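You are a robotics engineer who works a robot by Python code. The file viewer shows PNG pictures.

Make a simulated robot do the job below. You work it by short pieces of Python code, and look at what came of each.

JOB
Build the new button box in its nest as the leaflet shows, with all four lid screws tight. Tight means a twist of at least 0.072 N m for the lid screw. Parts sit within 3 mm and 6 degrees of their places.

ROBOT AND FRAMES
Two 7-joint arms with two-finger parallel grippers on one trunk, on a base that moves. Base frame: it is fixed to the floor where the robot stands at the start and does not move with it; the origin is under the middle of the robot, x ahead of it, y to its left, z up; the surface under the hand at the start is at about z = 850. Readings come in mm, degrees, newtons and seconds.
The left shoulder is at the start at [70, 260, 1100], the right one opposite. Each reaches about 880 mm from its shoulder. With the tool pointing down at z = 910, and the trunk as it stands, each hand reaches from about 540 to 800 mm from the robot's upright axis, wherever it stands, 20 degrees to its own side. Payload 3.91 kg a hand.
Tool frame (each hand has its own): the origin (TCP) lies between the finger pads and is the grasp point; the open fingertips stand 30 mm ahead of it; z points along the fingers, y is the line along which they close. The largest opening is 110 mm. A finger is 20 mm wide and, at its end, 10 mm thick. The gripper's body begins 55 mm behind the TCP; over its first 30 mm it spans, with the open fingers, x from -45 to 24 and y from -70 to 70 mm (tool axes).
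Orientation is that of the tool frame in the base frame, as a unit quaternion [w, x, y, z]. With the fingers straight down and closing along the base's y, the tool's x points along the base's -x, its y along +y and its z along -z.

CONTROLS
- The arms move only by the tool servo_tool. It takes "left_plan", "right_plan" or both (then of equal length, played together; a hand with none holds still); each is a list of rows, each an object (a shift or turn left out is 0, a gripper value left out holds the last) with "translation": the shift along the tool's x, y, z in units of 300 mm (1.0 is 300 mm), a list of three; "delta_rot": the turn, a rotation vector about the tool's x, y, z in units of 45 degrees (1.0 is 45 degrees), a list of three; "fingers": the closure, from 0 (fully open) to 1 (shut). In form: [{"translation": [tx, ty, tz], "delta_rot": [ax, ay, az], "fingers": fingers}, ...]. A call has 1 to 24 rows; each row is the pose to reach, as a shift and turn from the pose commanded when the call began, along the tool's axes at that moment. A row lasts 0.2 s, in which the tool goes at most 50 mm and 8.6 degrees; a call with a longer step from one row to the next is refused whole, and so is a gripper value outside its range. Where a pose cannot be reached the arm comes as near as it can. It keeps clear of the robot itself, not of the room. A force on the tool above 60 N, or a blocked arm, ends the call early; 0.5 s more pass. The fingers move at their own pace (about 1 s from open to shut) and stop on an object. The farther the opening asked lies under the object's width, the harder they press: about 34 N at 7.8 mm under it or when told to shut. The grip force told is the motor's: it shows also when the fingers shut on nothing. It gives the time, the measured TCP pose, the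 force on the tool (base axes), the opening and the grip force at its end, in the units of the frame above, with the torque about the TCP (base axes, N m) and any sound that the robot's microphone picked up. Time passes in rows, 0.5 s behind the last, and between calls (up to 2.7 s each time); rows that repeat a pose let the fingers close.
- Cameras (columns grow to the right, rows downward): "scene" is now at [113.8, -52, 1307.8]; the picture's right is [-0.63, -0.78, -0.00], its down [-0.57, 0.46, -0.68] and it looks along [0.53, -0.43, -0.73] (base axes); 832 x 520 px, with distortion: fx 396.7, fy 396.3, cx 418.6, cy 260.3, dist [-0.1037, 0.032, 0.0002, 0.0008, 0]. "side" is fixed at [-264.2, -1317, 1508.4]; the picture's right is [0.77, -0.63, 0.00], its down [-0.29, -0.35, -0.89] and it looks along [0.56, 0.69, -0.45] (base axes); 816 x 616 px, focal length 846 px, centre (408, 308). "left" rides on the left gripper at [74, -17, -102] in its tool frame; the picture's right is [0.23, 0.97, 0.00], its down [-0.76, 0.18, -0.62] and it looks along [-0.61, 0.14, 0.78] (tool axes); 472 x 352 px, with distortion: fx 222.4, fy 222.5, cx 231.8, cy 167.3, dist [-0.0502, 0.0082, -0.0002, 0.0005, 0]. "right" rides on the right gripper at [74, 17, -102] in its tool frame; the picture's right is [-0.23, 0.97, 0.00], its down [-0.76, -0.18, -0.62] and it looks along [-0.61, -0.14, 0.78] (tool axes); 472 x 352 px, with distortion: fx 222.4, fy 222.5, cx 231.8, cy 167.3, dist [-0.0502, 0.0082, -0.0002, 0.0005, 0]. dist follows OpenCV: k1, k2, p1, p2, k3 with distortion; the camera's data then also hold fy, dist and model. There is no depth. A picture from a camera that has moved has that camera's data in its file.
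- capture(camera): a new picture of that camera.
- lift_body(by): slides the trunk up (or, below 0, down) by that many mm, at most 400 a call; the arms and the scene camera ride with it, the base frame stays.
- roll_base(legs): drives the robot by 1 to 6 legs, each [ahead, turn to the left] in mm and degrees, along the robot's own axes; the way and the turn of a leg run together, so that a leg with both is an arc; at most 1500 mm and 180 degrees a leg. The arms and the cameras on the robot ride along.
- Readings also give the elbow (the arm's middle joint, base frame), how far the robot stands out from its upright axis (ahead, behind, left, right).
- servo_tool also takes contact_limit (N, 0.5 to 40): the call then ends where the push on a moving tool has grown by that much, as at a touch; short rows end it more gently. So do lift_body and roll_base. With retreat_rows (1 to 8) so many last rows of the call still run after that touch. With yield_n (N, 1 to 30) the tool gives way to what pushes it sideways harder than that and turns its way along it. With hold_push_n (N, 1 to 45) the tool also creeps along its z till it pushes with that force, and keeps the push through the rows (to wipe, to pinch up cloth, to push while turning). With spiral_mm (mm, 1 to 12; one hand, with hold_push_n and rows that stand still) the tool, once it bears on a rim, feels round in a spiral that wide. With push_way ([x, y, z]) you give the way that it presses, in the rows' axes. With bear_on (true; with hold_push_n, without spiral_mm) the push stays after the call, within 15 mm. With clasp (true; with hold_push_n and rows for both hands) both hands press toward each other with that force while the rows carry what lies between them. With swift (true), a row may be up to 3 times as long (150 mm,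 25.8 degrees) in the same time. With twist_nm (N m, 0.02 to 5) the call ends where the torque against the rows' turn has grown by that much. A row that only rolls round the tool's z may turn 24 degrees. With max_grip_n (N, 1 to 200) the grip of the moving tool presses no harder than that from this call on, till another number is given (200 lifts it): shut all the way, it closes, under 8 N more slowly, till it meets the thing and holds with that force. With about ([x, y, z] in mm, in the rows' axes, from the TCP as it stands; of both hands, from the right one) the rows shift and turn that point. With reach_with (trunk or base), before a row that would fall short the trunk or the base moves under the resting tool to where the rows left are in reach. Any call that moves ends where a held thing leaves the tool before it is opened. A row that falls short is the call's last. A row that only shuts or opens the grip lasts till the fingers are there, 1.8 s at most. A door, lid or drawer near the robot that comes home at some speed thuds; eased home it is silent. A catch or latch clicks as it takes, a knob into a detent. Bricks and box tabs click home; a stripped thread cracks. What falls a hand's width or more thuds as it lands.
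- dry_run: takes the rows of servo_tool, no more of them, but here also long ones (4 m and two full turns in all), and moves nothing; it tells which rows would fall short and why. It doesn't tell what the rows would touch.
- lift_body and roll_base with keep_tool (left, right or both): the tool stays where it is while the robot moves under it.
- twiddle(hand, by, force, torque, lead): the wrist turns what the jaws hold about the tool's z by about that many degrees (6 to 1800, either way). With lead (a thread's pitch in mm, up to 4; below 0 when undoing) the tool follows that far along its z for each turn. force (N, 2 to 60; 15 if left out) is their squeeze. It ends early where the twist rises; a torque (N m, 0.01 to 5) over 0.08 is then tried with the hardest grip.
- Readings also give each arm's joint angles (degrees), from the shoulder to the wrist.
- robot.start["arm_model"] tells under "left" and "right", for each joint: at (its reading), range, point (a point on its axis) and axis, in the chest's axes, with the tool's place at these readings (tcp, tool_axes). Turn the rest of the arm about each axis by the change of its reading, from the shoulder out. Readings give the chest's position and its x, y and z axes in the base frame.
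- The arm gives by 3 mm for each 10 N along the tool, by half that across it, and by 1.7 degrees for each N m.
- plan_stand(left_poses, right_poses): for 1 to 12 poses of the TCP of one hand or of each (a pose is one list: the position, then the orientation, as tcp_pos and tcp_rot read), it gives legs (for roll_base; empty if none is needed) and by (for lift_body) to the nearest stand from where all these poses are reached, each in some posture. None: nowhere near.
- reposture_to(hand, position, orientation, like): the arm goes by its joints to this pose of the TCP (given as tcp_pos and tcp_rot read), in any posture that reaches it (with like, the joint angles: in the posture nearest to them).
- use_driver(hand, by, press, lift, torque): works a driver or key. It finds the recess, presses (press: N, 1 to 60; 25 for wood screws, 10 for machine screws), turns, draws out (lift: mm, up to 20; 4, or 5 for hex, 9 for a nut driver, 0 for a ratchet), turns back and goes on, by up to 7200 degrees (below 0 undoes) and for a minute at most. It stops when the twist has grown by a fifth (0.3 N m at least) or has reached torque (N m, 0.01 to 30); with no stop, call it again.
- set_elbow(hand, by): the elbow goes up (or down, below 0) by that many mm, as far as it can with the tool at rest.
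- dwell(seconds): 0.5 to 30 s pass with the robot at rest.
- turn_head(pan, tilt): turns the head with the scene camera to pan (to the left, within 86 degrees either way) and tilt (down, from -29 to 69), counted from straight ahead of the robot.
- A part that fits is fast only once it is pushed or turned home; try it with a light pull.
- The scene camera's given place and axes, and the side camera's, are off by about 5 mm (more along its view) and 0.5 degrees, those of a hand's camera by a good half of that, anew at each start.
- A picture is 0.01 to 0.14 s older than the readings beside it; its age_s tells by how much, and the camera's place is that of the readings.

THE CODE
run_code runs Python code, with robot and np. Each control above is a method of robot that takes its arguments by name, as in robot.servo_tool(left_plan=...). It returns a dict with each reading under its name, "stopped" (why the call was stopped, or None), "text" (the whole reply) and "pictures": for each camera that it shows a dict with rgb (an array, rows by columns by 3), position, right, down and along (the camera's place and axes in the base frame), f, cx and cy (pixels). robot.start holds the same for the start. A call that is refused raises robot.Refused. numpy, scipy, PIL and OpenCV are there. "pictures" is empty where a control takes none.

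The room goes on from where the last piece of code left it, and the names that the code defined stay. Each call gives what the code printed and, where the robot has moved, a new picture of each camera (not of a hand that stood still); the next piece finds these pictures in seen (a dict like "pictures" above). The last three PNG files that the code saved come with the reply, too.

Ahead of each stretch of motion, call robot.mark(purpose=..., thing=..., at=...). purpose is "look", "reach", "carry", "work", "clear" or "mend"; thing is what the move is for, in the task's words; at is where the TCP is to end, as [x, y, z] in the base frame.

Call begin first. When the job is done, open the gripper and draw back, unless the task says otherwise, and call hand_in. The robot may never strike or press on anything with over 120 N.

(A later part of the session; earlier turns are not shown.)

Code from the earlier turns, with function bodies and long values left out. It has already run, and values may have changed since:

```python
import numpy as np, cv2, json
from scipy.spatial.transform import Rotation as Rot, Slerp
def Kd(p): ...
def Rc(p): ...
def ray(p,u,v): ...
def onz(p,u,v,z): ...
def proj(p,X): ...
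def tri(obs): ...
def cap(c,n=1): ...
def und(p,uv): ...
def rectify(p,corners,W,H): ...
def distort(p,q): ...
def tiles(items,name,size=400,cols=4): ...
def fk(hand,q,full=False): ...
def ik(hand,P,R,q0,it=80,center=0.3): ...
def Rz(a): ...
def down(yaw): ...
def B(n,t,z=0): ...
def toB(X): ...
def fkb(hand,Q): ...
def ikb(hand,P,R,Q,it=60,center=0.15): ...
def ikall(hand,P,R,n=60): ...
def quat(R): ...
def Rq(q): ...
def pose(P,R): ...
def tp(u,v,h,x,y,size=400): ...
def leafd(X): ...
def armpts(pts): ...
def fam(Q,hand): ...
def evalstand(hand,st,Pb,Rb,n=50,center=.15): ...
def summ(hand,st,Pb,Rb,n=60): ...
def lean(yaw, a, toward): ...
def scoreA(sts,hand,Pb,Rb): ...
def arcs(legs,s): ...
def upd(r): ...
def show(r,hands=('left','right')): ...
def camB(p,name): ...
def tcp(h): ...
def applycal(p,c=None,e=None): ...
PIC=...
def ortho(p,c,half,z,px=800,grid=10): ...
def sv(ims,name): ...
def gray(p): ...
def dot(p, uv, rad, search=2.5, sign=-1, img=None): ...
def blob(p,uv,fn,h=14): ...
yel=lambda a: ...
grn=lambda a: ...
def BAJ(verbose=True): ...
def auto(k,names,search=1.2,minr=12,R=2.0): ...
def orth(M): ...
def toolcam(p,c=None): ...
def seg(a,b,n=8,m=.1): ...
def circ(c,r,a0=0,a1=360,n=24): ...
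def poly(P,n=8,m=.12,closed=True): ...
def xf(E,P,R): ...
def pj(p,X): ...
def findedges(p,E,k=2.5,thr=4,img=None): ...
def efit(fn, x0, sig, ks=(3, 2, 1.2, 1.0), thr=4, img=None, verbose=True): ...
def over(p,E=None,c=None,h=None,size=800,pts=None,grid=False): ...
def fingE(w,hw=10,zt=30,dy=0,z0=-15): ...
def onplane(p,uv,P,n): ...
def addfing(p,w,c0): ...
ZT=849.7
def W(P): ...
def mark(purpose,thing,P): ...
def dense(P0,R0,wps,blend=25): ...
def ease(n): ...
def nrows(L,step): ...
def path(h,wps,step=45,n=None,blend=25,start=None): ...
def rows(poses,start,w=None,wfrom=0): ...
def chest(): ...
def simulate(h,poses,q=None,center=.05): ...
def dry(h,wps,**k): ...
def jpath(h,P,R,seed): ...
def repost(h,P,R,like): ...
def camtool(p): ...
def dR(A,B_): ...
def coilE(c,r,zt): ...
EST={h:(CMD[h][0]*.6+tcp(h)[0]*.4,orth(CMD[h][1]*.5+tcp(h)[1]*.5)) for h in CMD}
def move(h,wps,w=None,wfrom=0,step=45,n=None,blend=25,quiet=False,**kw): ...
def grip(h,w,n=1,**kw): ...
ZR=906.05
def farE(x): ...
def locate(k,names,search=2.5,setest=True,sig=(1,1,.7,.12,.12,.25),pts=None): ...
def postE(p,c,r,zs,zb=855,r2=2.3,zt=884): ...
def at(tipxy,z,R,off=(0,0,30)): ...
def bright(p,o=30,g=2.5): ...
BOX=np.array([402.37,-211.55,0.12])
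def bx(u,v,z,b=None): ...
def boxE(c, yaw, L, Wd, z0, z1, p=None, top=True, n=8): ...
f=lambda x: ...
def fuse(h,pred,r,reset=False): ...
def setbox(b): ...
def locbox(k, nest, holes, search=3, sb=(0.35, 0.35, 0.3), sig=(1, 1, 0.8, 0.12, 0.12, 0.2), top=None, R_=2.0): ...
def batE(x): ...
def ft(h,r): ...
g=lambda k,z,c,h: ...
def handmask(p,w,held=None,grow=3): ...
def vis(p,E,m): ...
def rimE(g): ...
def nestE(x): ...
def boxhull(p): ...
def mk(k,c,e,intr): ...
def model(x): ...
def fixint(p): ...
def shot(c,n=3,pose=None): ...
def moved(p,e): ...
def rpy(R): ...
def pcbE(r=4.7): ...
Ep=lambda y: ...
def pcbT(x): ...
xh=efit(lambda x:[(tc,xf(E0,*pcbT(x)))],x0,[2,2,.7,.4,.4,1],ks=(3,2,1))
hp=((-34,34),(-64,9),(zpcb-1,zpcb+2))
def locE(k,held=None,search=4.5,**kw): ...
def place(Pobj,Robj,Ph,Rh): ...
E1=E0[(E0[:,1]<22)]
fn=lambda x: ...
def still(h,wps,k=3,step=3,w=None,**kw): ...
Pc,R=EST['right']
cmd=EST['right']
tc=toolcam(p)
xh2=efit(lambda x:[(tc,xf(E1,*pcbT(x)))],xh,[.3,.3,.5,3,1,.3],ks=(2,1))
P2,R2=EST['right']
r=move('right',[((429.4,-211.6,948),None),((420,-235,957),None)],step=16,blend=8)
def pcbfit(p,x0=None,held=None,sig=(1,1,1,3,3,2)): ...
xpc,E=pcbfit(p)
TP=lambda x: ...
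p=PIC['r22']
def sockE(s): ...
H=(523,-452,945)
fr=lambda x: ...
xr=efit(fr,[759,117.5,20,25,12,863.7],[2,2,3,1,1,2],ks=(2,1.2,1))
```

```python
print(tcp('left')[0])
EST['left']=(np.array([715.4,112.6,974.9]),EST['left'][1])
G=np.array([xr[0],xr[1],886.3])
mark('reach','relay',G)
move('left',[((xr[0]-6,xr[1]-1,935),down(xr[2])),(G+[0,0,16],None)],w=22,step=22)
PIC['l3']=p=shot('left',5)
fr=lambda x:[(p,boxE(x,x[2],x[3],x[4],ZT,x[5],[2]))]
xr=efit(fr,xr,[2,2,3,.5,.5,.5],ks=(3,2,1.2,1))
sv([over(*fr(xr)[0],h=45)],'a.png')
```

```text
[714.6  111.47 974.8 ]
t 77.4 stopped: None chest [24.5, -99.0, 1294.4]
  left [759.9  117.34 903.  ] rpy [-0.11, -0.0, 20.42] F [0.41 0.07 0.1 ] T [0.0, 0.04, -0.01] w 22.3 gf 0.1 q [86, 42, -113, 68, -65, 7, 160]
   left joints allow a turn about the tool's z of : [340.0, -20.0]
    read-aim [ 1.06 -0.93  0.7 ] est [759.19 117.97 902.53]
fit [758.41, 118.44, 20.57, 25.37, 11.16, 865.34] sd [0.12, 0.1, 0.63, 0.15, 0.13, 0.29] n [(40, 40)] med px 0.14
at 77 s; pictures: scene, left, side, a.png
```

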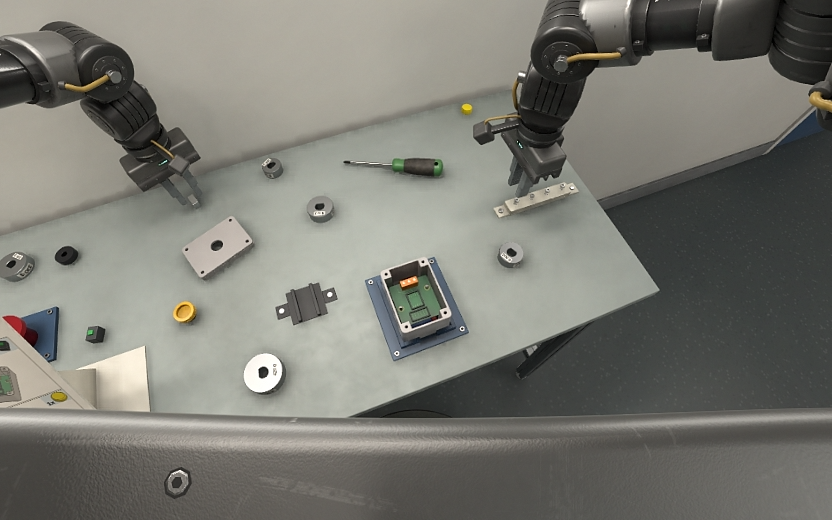

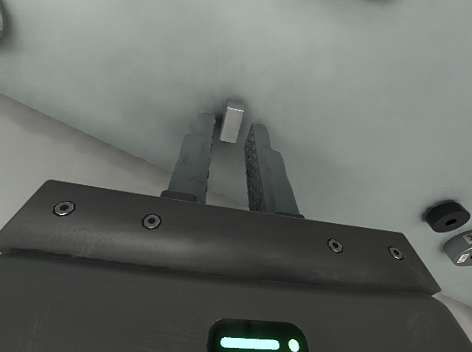

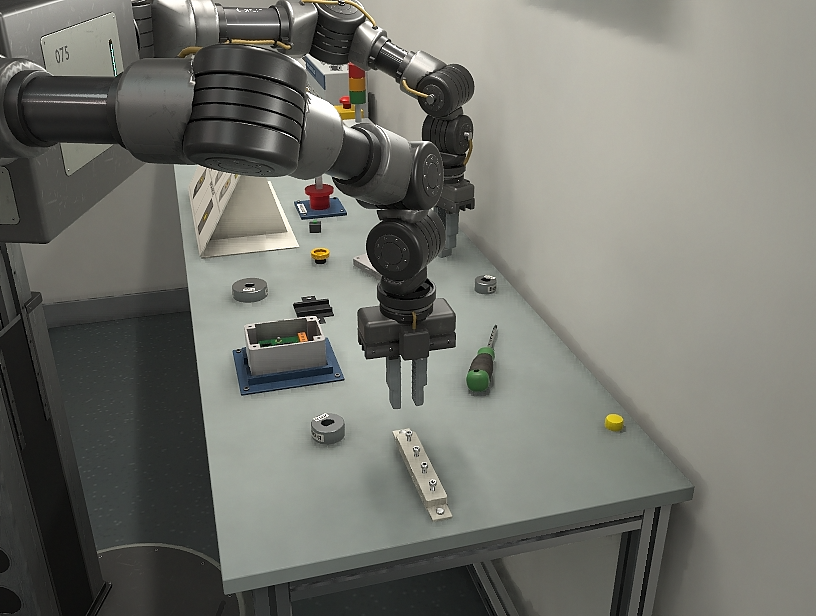

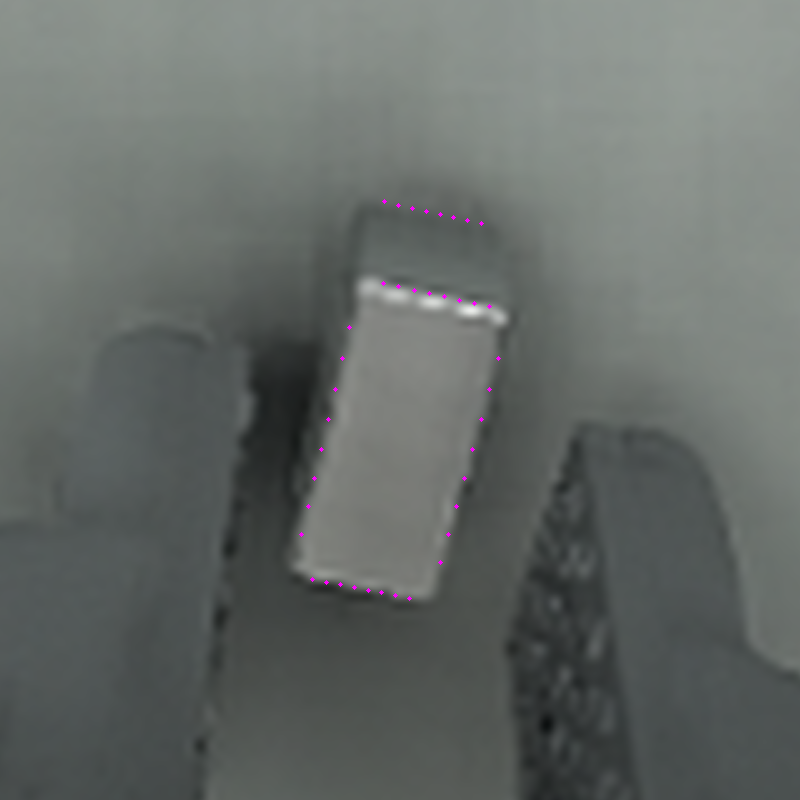

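```python
G=np.array([xr[0],xr[1],886.8])
move('left',[(G,down(xr[2]))],step=8)
zrel=EST['left'][0][2]-ZT
grip('left',0,max_grip_n=18)
PIC['l4']=shot('left',5)
Srel=np.array([375.9,-209.1,878.4]);H=Srel+[0,0,916-878.4+zrel]
wp=[(G+[-3,0,45],None),((620,30,965),down(-20)),(H+[10,10,14],down(270)),(H,None)]
dry('left',wp,blend=35)
```

```text
t 78.1 stopped: None chest [24.7, -99.2, 1294.4]
  left [758.16 117.57 885.6 ] rpy [-0.11, -0.0, 20.42] F [-0.17  0.91 -0.7 ] T [0.01, 0.01, 0.01] w 22.3 gf 0.0 q [84, 42, -113, 67, -64, 6, 159]
   left joints allow a turn about the tool's z of : [340.0, -20.0]
    read-aim [-0.24 -0.87 -1.2 ] est [758.34 118.22 886.5 ]
t 79.3 stopped: None chest [24.6, -99.1, 1294.4]
  left [759.8  118.06 885.9 ] rpy [-0.12, 0.11, 20.42] F [ 0.28 -0.64  0.8 ] T [-0.01, -0.02, 0.01] w 11.2 gf 15.9 q [84, 41, -113, 67, -64, 6, 159]
   left_mean force : [0.0, 0.04, -0.34]
   right_mean force : [0.02, -0.08, 0.08]
   left joints allow a turn about the tool's z of : [340.0, -20.0]
left sim(ok,margin,leaf,j7) [(True, 17, 155, 159), (True, 12, 170, 159), (True, 11, 183, 157), (True, 13, 198, 156), (True, 15, 230, 153), (True, 17, 267, 146)] (True, 15, 277, 143) allok True minleaf 155 [  95.   -8. -113.  117.  -67.   -6.  143.]
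18 every row is in reach
at 79 s; pictures: scene, left, side
```

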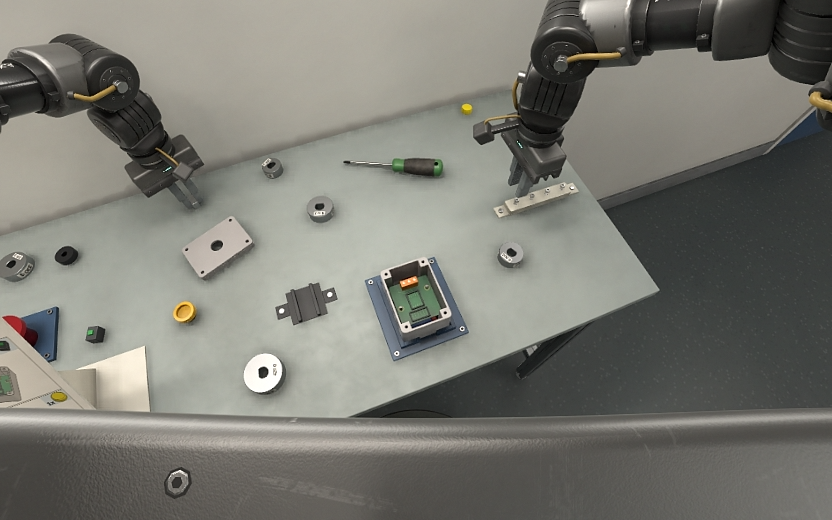

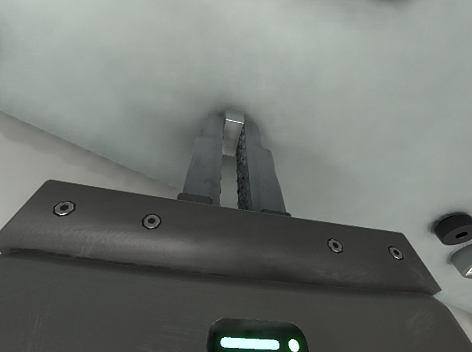

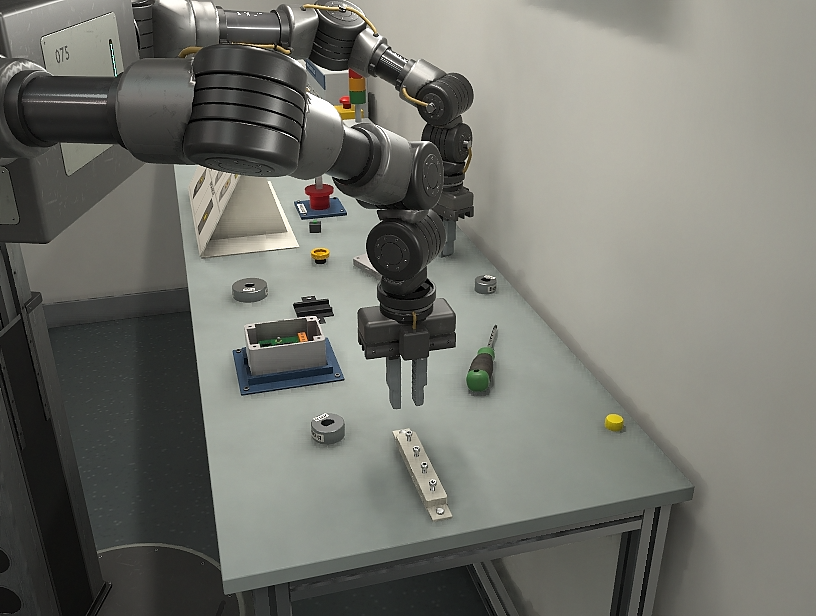

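```python
mark('carry','relay',H)
move('left',wp,blend=35)
PIC['l5']=shot('left',5);hr=((-13,13),(-6,6),(21,37));p=locE('l5',hr,search=6)
xpc2,E=pcbfit(p,xpc,hr)
tc=toolcam(p)
def relE(x): return np.vstack([seg([x[0],-4.5,x[1]],[x[0],4.5,x[1]]),seg([x[0],-4.5,x[1]-15.4],[x[0],4.5,x[1]-15.4]),seg([x[0]-25.3,-2,x[1]-15.4],[x[0]-25.3,4.5,x[1]-15.4])])
xrh=efit(lambda x:[(tc,relE(x))],[12.6,zrel],[2,.6],ks=(2,1))
sv([over(p,np.vstack([p['E'],E]),size=800),over(tc,relE(xrh),h=32)],'a.png')
```

```text
t 83.4 stopped: None chest [24.2, -99.7, 1290.5]
  left [ 375.17 -208.77  951.9 ] rpy [-0.06, -0.1, -89.86] F [ 1.   -0.55 -0.1 ] T [-0.02, -0.01, 0.01] w 11.1 gf 15.7 q [94, -7, -111, 117, -69, -6, 143]
   left joints allow a turn about the tool's z of : [320.0, -30.0]
    read-aim [-0.73  0.33 -0.9 ] est [ 375.75 -209.03  952.62]
code44:4: RuntimeWarning: invalid value encountered in cast
  def hull(X): cv2.fillConvexPoly(m,cv2.convexHull(np.round(pj(tc,X)).astype(np.int32)),1)
  pre [-0.43  0.59 -1.16  0.04 -0.01  0.33] ['bFL', 'bFR', 'bNL', 'nNL', 'nNR', 'nFL']
fit [0.09, 0.6, 0.08, -0.3, -0.06, 0.03, 0.13, 0.19, -0.07] sd [0.19, 0.21, 0.15, 0.11, 0.1, 0.06, 0.13, 0.14, 0.07] n [(119, 122)] med px 0.15
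   tcp [ 375.42 -207.84  951.54] rpy [  0.06  -0.28 -89.61] BOX [ 401.85 -211.23   -0.1 ]
fit [401.28, -210.91, 879.11, 1.32, 0.0, 0.19] sd [0.13, 0.18, 0.35, 0.37, 0.43, 0.17] n [(59, 62)] med px 0.15
fit [12.27, 37.81] sd [0.24, 0.45] n [(24, 24)] med px 0.13
at 83 s; pictures: scene, left, side, a.png
```

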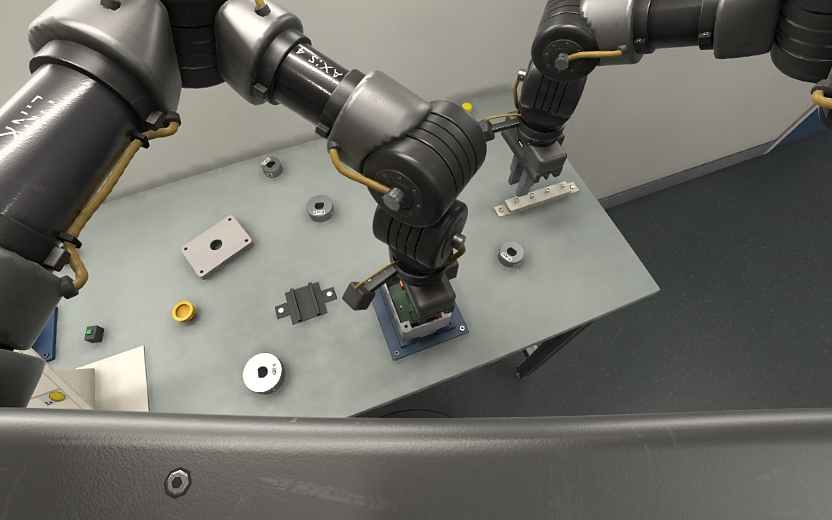

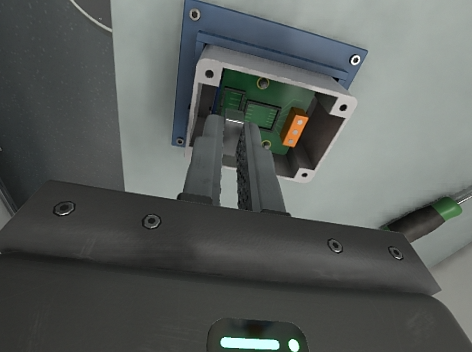

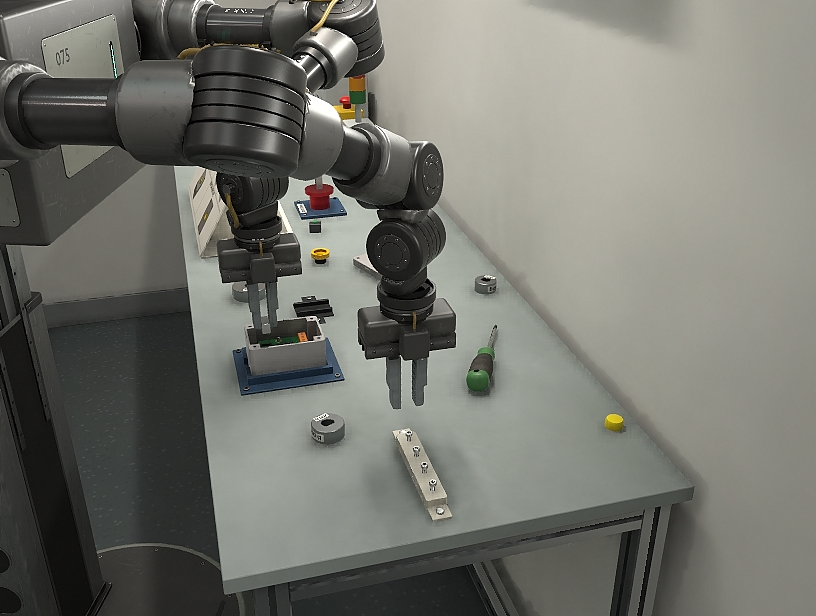

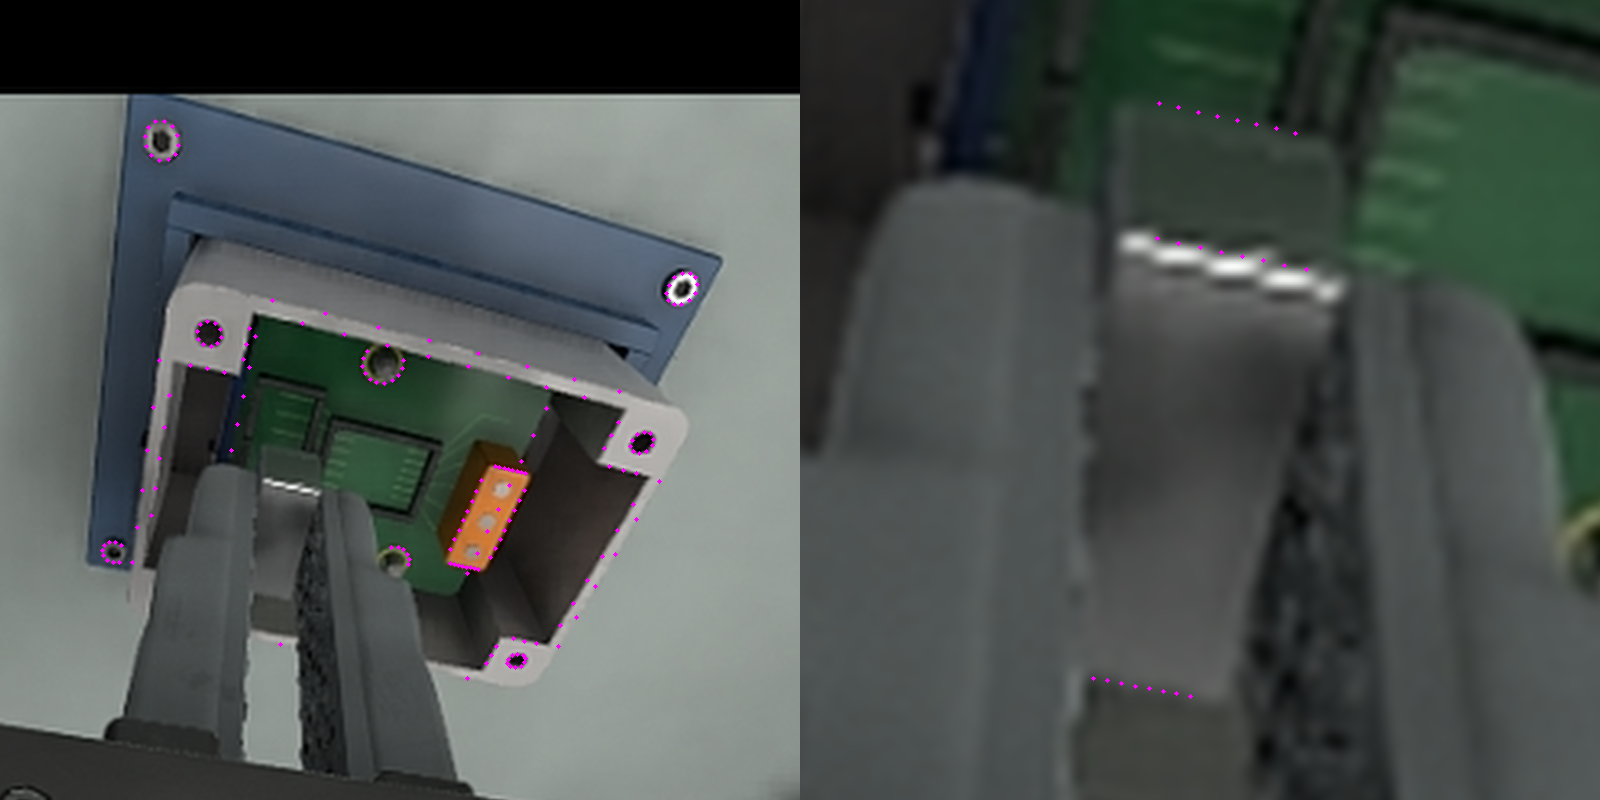

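```python
def handmask(p,w,held=None,grow=3):
    tc=toolcam(p);m=np.zeros(p['rgb'].shape[:2],np.uint8)
    def hull(X): cv2.fillConvexPoly(m,cv2.convexHull(np.round(pj(tc,X)).astype(np.int32)),1)
    for s in(1,-1):
        hull([[x,s*(w/2+y),z] for x in(-10.5,10.5) for y in(0,10) for z in(30,0)]);hull([[x,s*(w/2+y),z] for x in(-10.5,10.5) for y in(0,15) for z in(1,-50)])
    edge=[(0,170),(50,178),(236,208),(415,228),(472,230)] if p['name']=='left' else [(0,222),(75,217),(236,196),(395,167),(472,160)]
    cv2.fillPoly(m,[np.array(edge+[(472,352),(0,352)],np.int32)],1)
    if held is not None: hull([[x,y,z] for x in held[0] for y in held[1] for z in held[2]])
    return cv2.dilate(m,np.ones((2*grow+1,)*2,np.uint8))>0
Rr=down(270);offr=np.array([-0.2,0,37.3])
mark('carry','relay',at(Srel,878.4,Rr,offr))
move('left',[(at(Srel,905,Rr,offr),Rr),(at(Srel,886,Rr,offr),None)],step=9)
PIC['l6']=shot('left',5);p=locE('l6',hr)
P,R=EST['left'];print('relay bottom',P+R@offr,Srel)
Es=boxE(Srel,0,14.8,28.3,0,882.4);Es=np.vstack([Es,boxE((401.35,-211.1),0,26.9,20.4,0,882.4)])
sv([over(bright(p,10,2),Es,h=38),ortho(bright(p,10,2),(390,-211.2),28,882.4,800,5)],'a.png')
```

```text
t 84.9 stopped: None chest [23.9, -99.7, 1290.5]
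  left [ 376.34 -209.46  923.2 ] rpy [0.19, 0.29, -90.27] F [0.24 0.21 0.  ] T [-0.04, 0.01, 0.0] w 11.1 gf 15.8 q [90, -8, -114, 114, -68, -9, 140]
   left joints allow a turn about the tool's z of : [320.0, -30.0]
    read-aim [ 0.44 -0.56 -0.1 ] est [ 375.99 -209.01  923.28]
  pre [ 0.71 -0.62  1.07  0.11 -0.07 -0.07] ['bFL', 'bFR', 'bNL', 'nNL', 'nNR', 'nFL']
fit [0.11, 0.28, 0.15, -0.09, -0.03, 0.02, 0.08, 0.07, 0.09] sd [0.15, 0.12, 0.13, 0.08, 0.09, 0.05, 0.12, 0.1, 0.07] n [(120, 122)] med px 0.14
   tcp [ 376.8  -209.35  924.5 ] rpy [  0.14   0.07 -90.11] BOX [ 401.93 -211.16   -0.01]
relay bottom [ 376.89 -209.51  887.2 ] [ 375.9 -209.1  878.4]
at 85 s; pictures: scene, left, side, a.png
```

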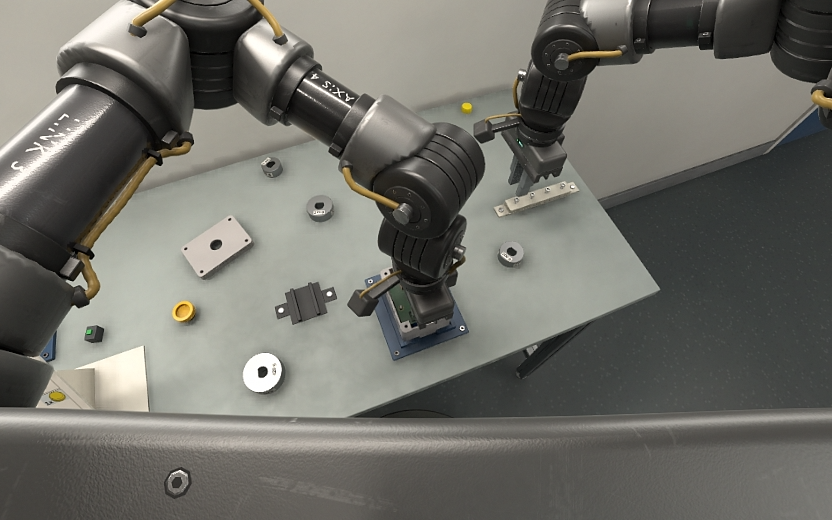

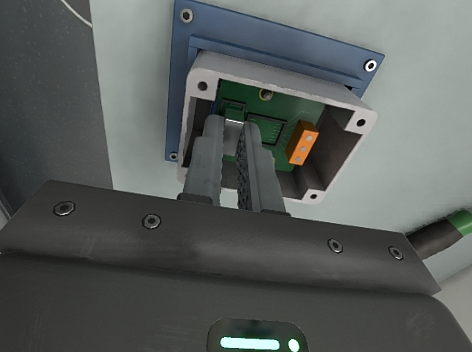

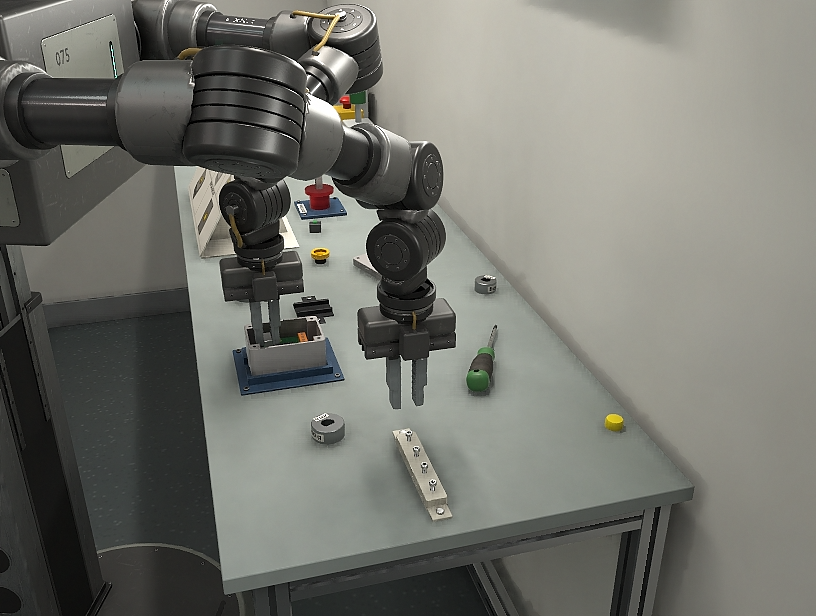

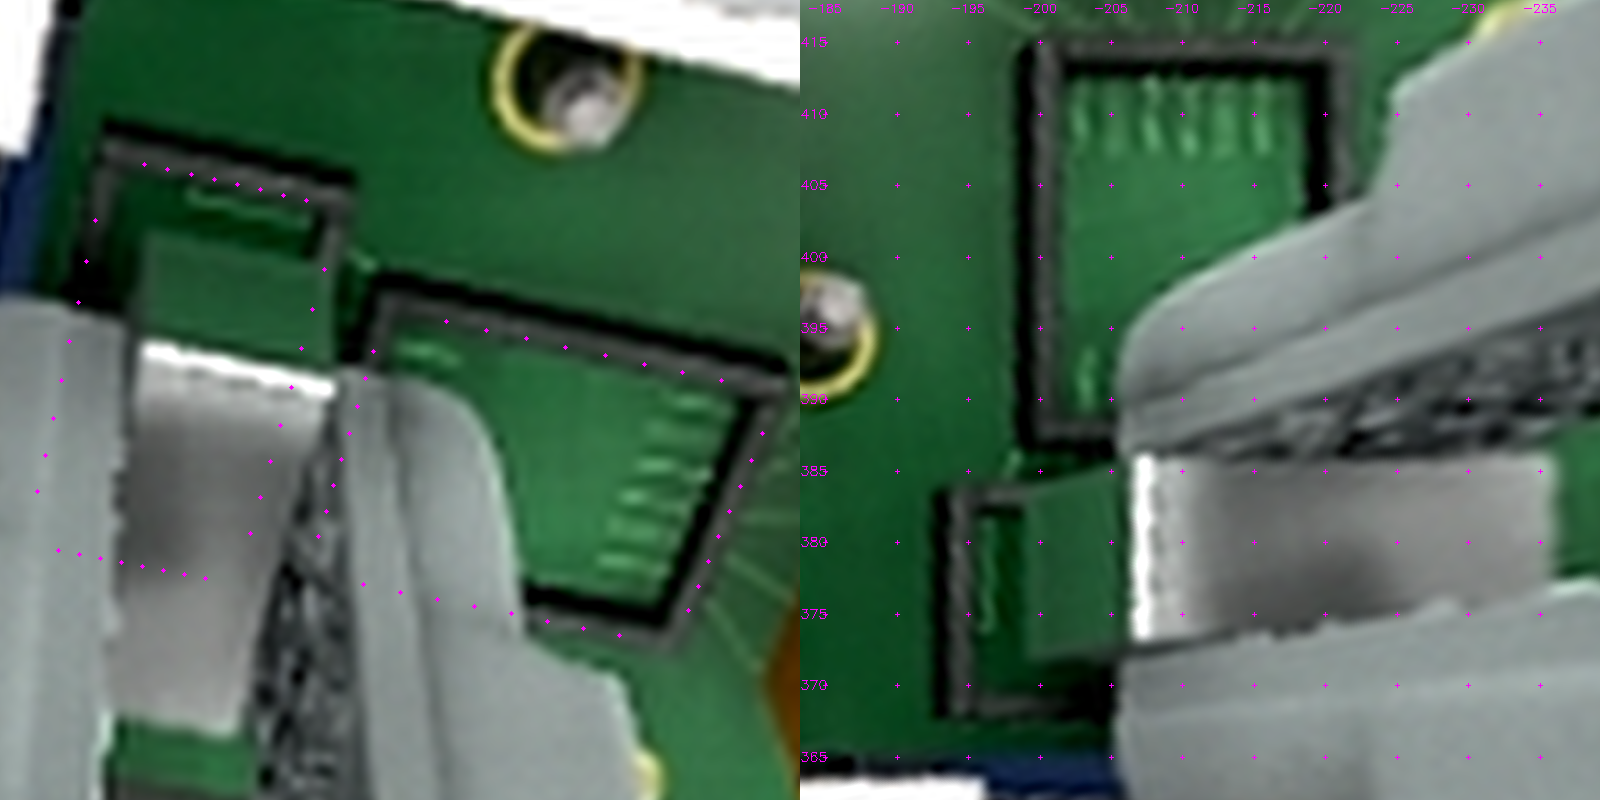

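```python
Srel=np.array([375.7,-209.3,878.4])
r=move('left',[(at(Srel,885,Rr,offr),Rr),(at(Srel,878.3,Rr,offr),None)],step=2,blend=.5,contact_limit=2.5)
PIC['l7']=shot('left',5);p=locE('l7',hr)
P,R=EST['left'];print('relay bottom',P+R@offr,Srel)
xpc2,E=pcbfit(p,xpc,hr)
sv([over(bright(p,10,2),Es,h=38),over(p,E,h=70)],'a.png')
```

```text
t 86.7 stopped: stopped in row 6 (left hand): the force on the tool changed by as much as was asked; the commanded pose now lies on the row's line, as far along as the tool got chest [23.9, -99.7, 1290.5]
  left [ 375.65 -210.64  917.8 ] rpy [0.19, 0.29, -90.27] F [-0.08  0.95  0.9 ] T [0.02, 0.01, 0.02] w 11.1 gf 16.1 q [90, -8, -114, 113, -68, -9, 140]
   left joints allow a turn about the tool's z of : [320.0, -30.0]
   stopped in row 6 (left hand) : the force on the tool changed by as much as was asked; the commanded pose now lies on the row's line, as far along as the tool got
    read-aim [-0.05 -1.54  2.2 ] est [ 375.65 -210.64  917.8 ]
  pre [-0.92  0.38 -0.05 -0.01 -0.02  0.16] ['bFL', 'bFR', 'bNL', 'nNL', 'nNR', 'nFL']
fit [0.19, 0.25, 0.13, -0.21, 0.05, -0.01, -0.05, -0.02, -0.06] sd [0.13, 0.11, 0.12, 0.09, 0.09, 0.05, 0.12, 0.11, 0.06] n [(120, 123)] med px 0.15
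   tcp [ 374.92 -210.    917.88] rpy [  0.16   0.07 -90.11] BOX [ 401.88 -211.18   -0.08]
relay bottom [ 375.02 -210.16  880.58] [ 375.7 -209.3  878.4]
fit [400.15, -209.76, 881.0, 4.71, 1.43, -0.3] sd [0.26, 0.32, 0.54, 0.7, 0.45, 0.24] n [(40, 54)] med px 0.29
at 87 s; pictures: scene, left, side, a.png
```

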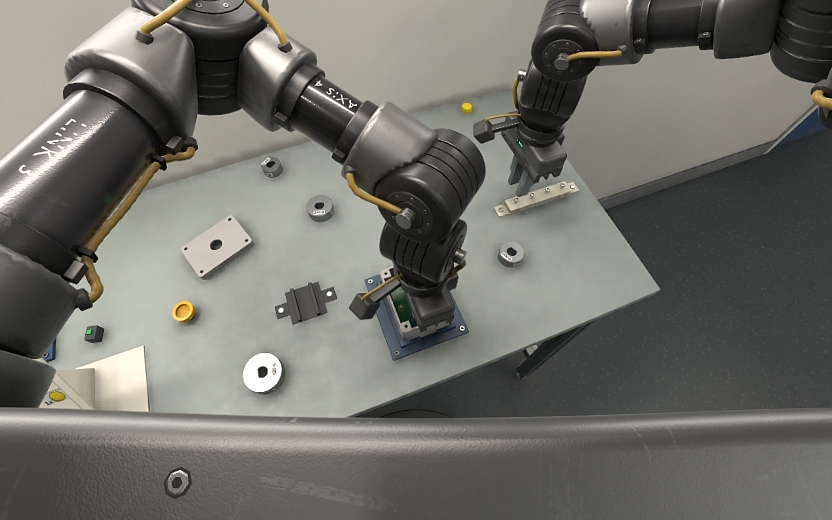

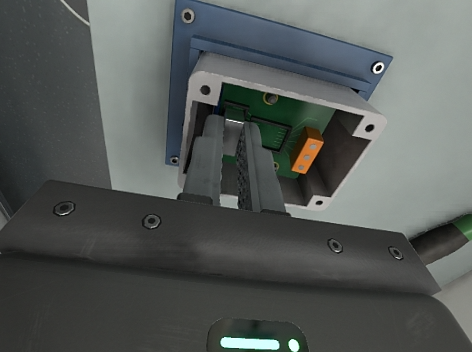

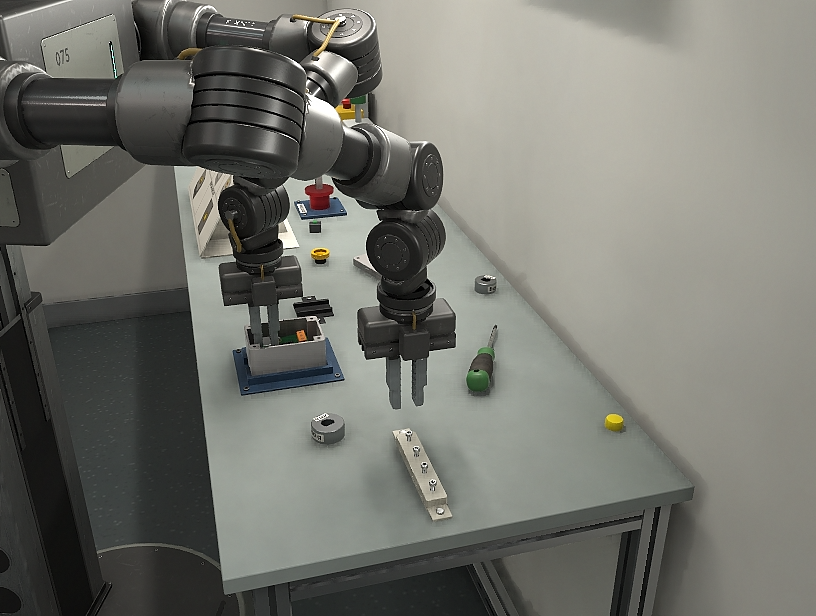

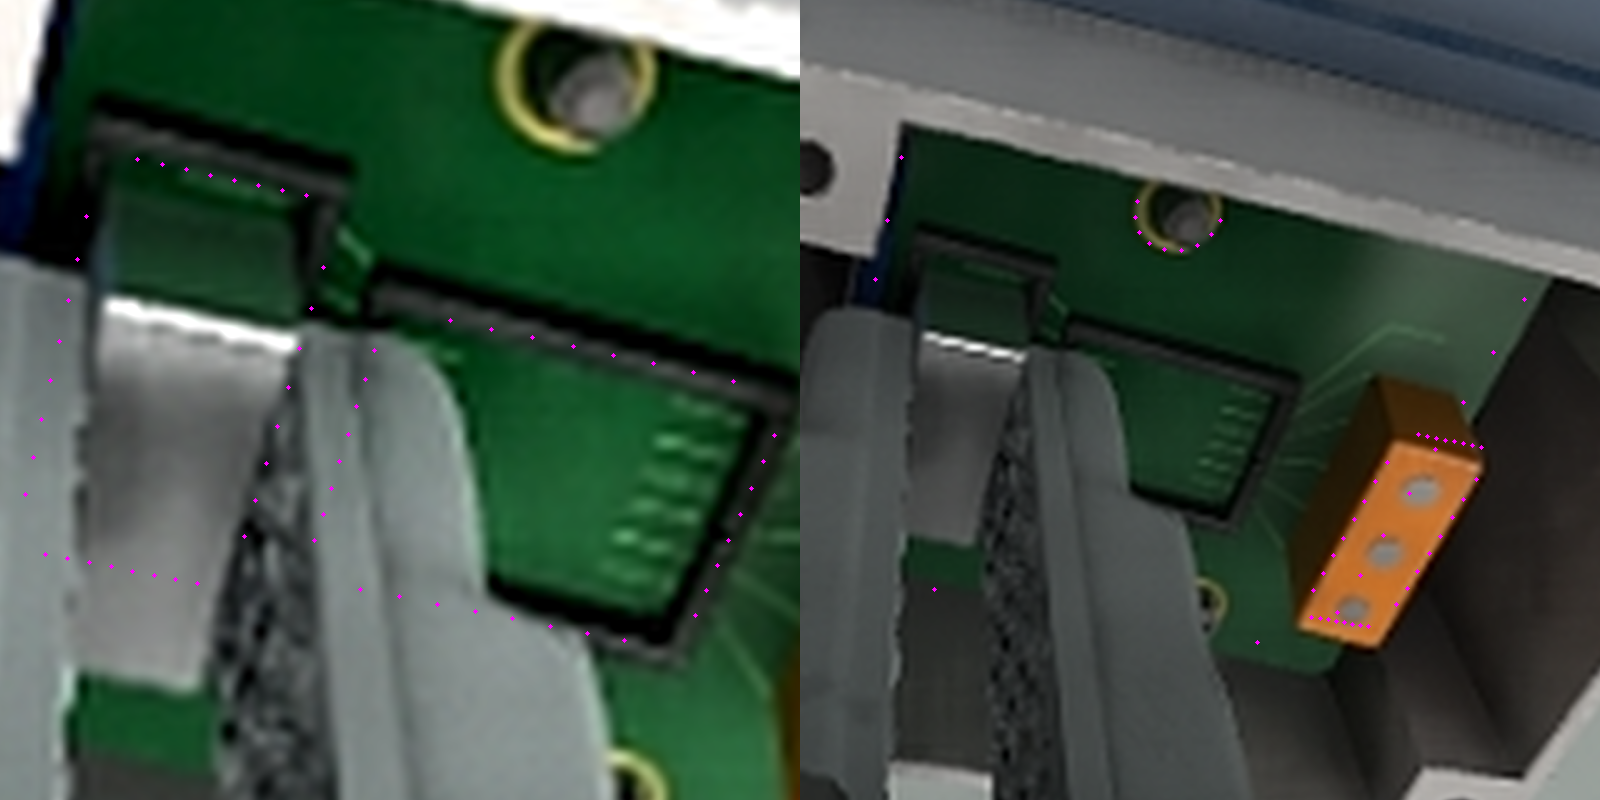

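```python
r=move('left',[(at(Srel,883.2,Rr,offr),Rr)],n=3)
PIC['l8']=shot('left',5);p=locE('l8',hr)
P,R=EST['left'];print('relay bottom',P+R@offr,Srel)
xpc2,E=pcbfit(p,xpc,hr)
Es=np.vstack([boxE((375.9,-209.2),0,14.8,28.3,0,881.2),boxE((401.35,-211.2),0,26.9,20.4,0,881.2)])
sv([ortho(bright(p,10,2),(382,-205),18,881.2,800,2),over(p,np.vstack([E,Es]),h=70)],'a.png')
```

```text
t 87.7 stopped: None chest [24.0, -99.8, 1290.5]
  left [ 374.92 -209.21  921.  ] rpy [-0.32, 0.35, -90.27] F [-0.3  0.2 -0.1] T [-0.03, -0.02, -0.01] w 11.1 gf 15.9 q [90, -7, -114, 113, -68, -9, 140]
   left joints allow a turn about the tool's z of : [320.0, -30.0]
    read-aim [-0.78 -0.11  0.5 ] est [ 375.54 -209.12  920.6 ]
  pre [-0.32  0.58 -0.38  0.1  -0.01  0.03] ['bFL', 'bFR', 'bNL', 'nNL', 'nNR', 'nFL']
fit [0.14, 0.06, 0.05, 0.01, 0.08, -0.0, -0.14, -0.0, 0.01] sd [0.14, 0.1, 0.13, 0.07, 0.1, 0.05, 0.12, 0.1, 0.07] n [(119, 122)] med px 0.15
   tcp [ 375.37 -208.48  920.27] rpy [ -0.13   0.18 -90.03] BOX [ 401.73 -211.19   -0.07]
relay bottom [ 375.28 -208.56  882.97] [ 375.7 -209.3  878.4]
fit [401.45, -210.89, 879.0, 1.05, -0.49, -0.07] sd [0.16, 0.2, 0.33, 0.33, 0.44, 0.23] n [(52, 54)] med px 0.21
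at 88 s; pictures: scene, side, a.png
```

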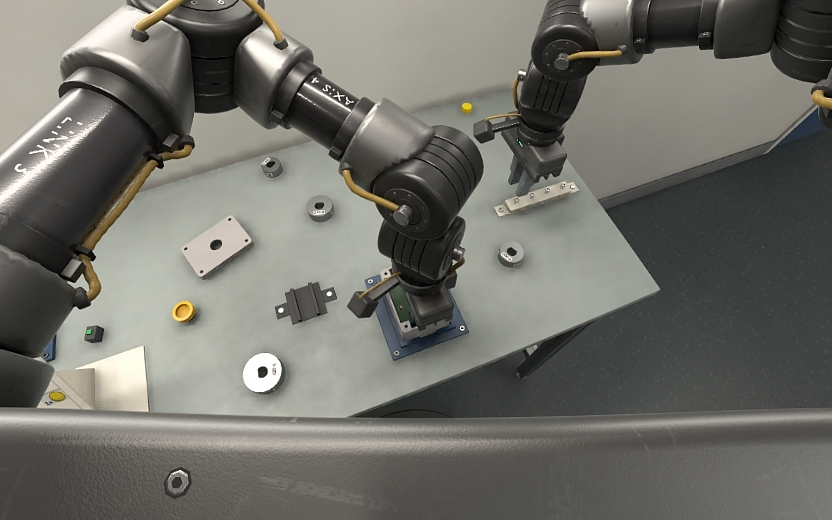

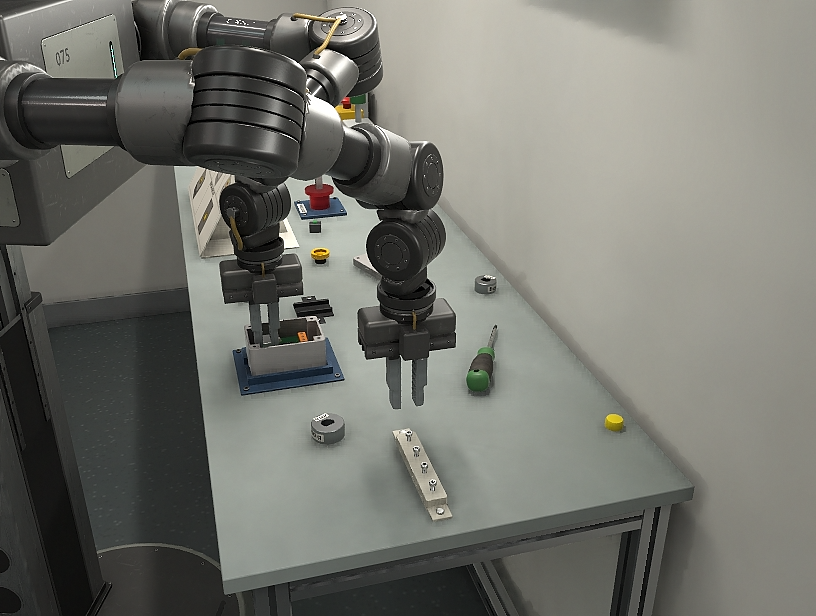

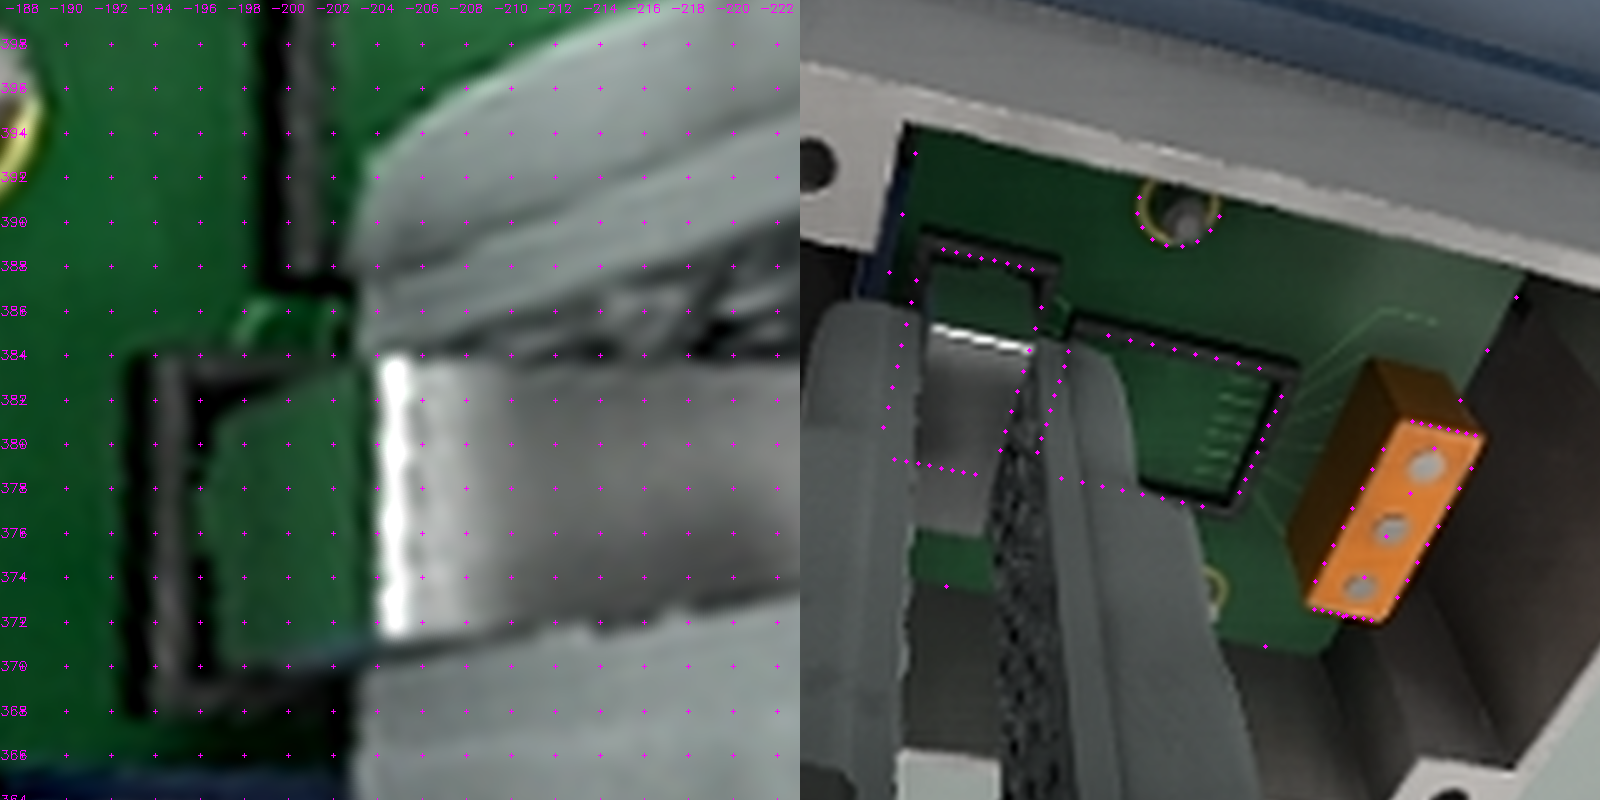

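```python
P,R=EST['left']
r=move('left',[(P+[0.45,0.2,-0.8],None),(P+[0.45,0.2,-4.6],None)],step=1.3,blend=.3,contact_limit=2.5)
PIC['l9']=shot('left',5);p=locE('l9',hr)
P,R=EST['left'];print('relay bottom',P+R@offr,Srel)
xpc2,E=pcbfit(p,xpc,hr)
sv([ortho(bright(p,10,2),(382,-205),18,881.2,800,2),over(p,np.vstack([E,Es]),h=70)],'a.png')
```

```text
t 89.0 stopped: None chest [23.9, -99.7, 1290.5]
  left [ 376.72 -209.08  914.4 ] rpy [-0.26, 0.44, -90.27] F [-0.3  0.2  0.4] T [-0.03, -0.02, 0.0] w 11.1 gf 16.0 q [89, -7, -114, 113, -68, -9, 139]
   left joints allow a turn about the tool's z of : [320.0, -30.0]
    read-aim [ 0.9  -0.81 -1.27] est [ 376.   -208.44  915.41]
  pre [-0.46 -0.15  0.21  0.05 -0.02  0.02] ['bFL', 'bFR', 'bNL', 'nNL', 'nNR', 'nFL']
fit [0.19, -0.04, 0.08, -0.0, 0.06, 0.04, 0.07, -0.1, 0.03] sd [0.14, 0.1, 0.13, 0.07, 0.1, 0.05, 0.12, 0.1, 0.06] n [(118, 121)] med px 0.13
   tcp [ 375.73 -208.63  915.7 ] rpy [ -0.2    0.28 -90.02] BOX [ 401.8  -211.29   -0.04]
relay bottom [ 375.6  -208.65  878.4 ] [ 375.7 -209.3  878.4]
fit [401.01, -211.05, 879.54, -0.65, 2.58, -1.11] sd [0.2, 0.22, 0.41, 0.76, 0.69, 0.31] n [(39, 53)] med px 0.28
at 89 s; pictures: scene, left, side, a.png
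```

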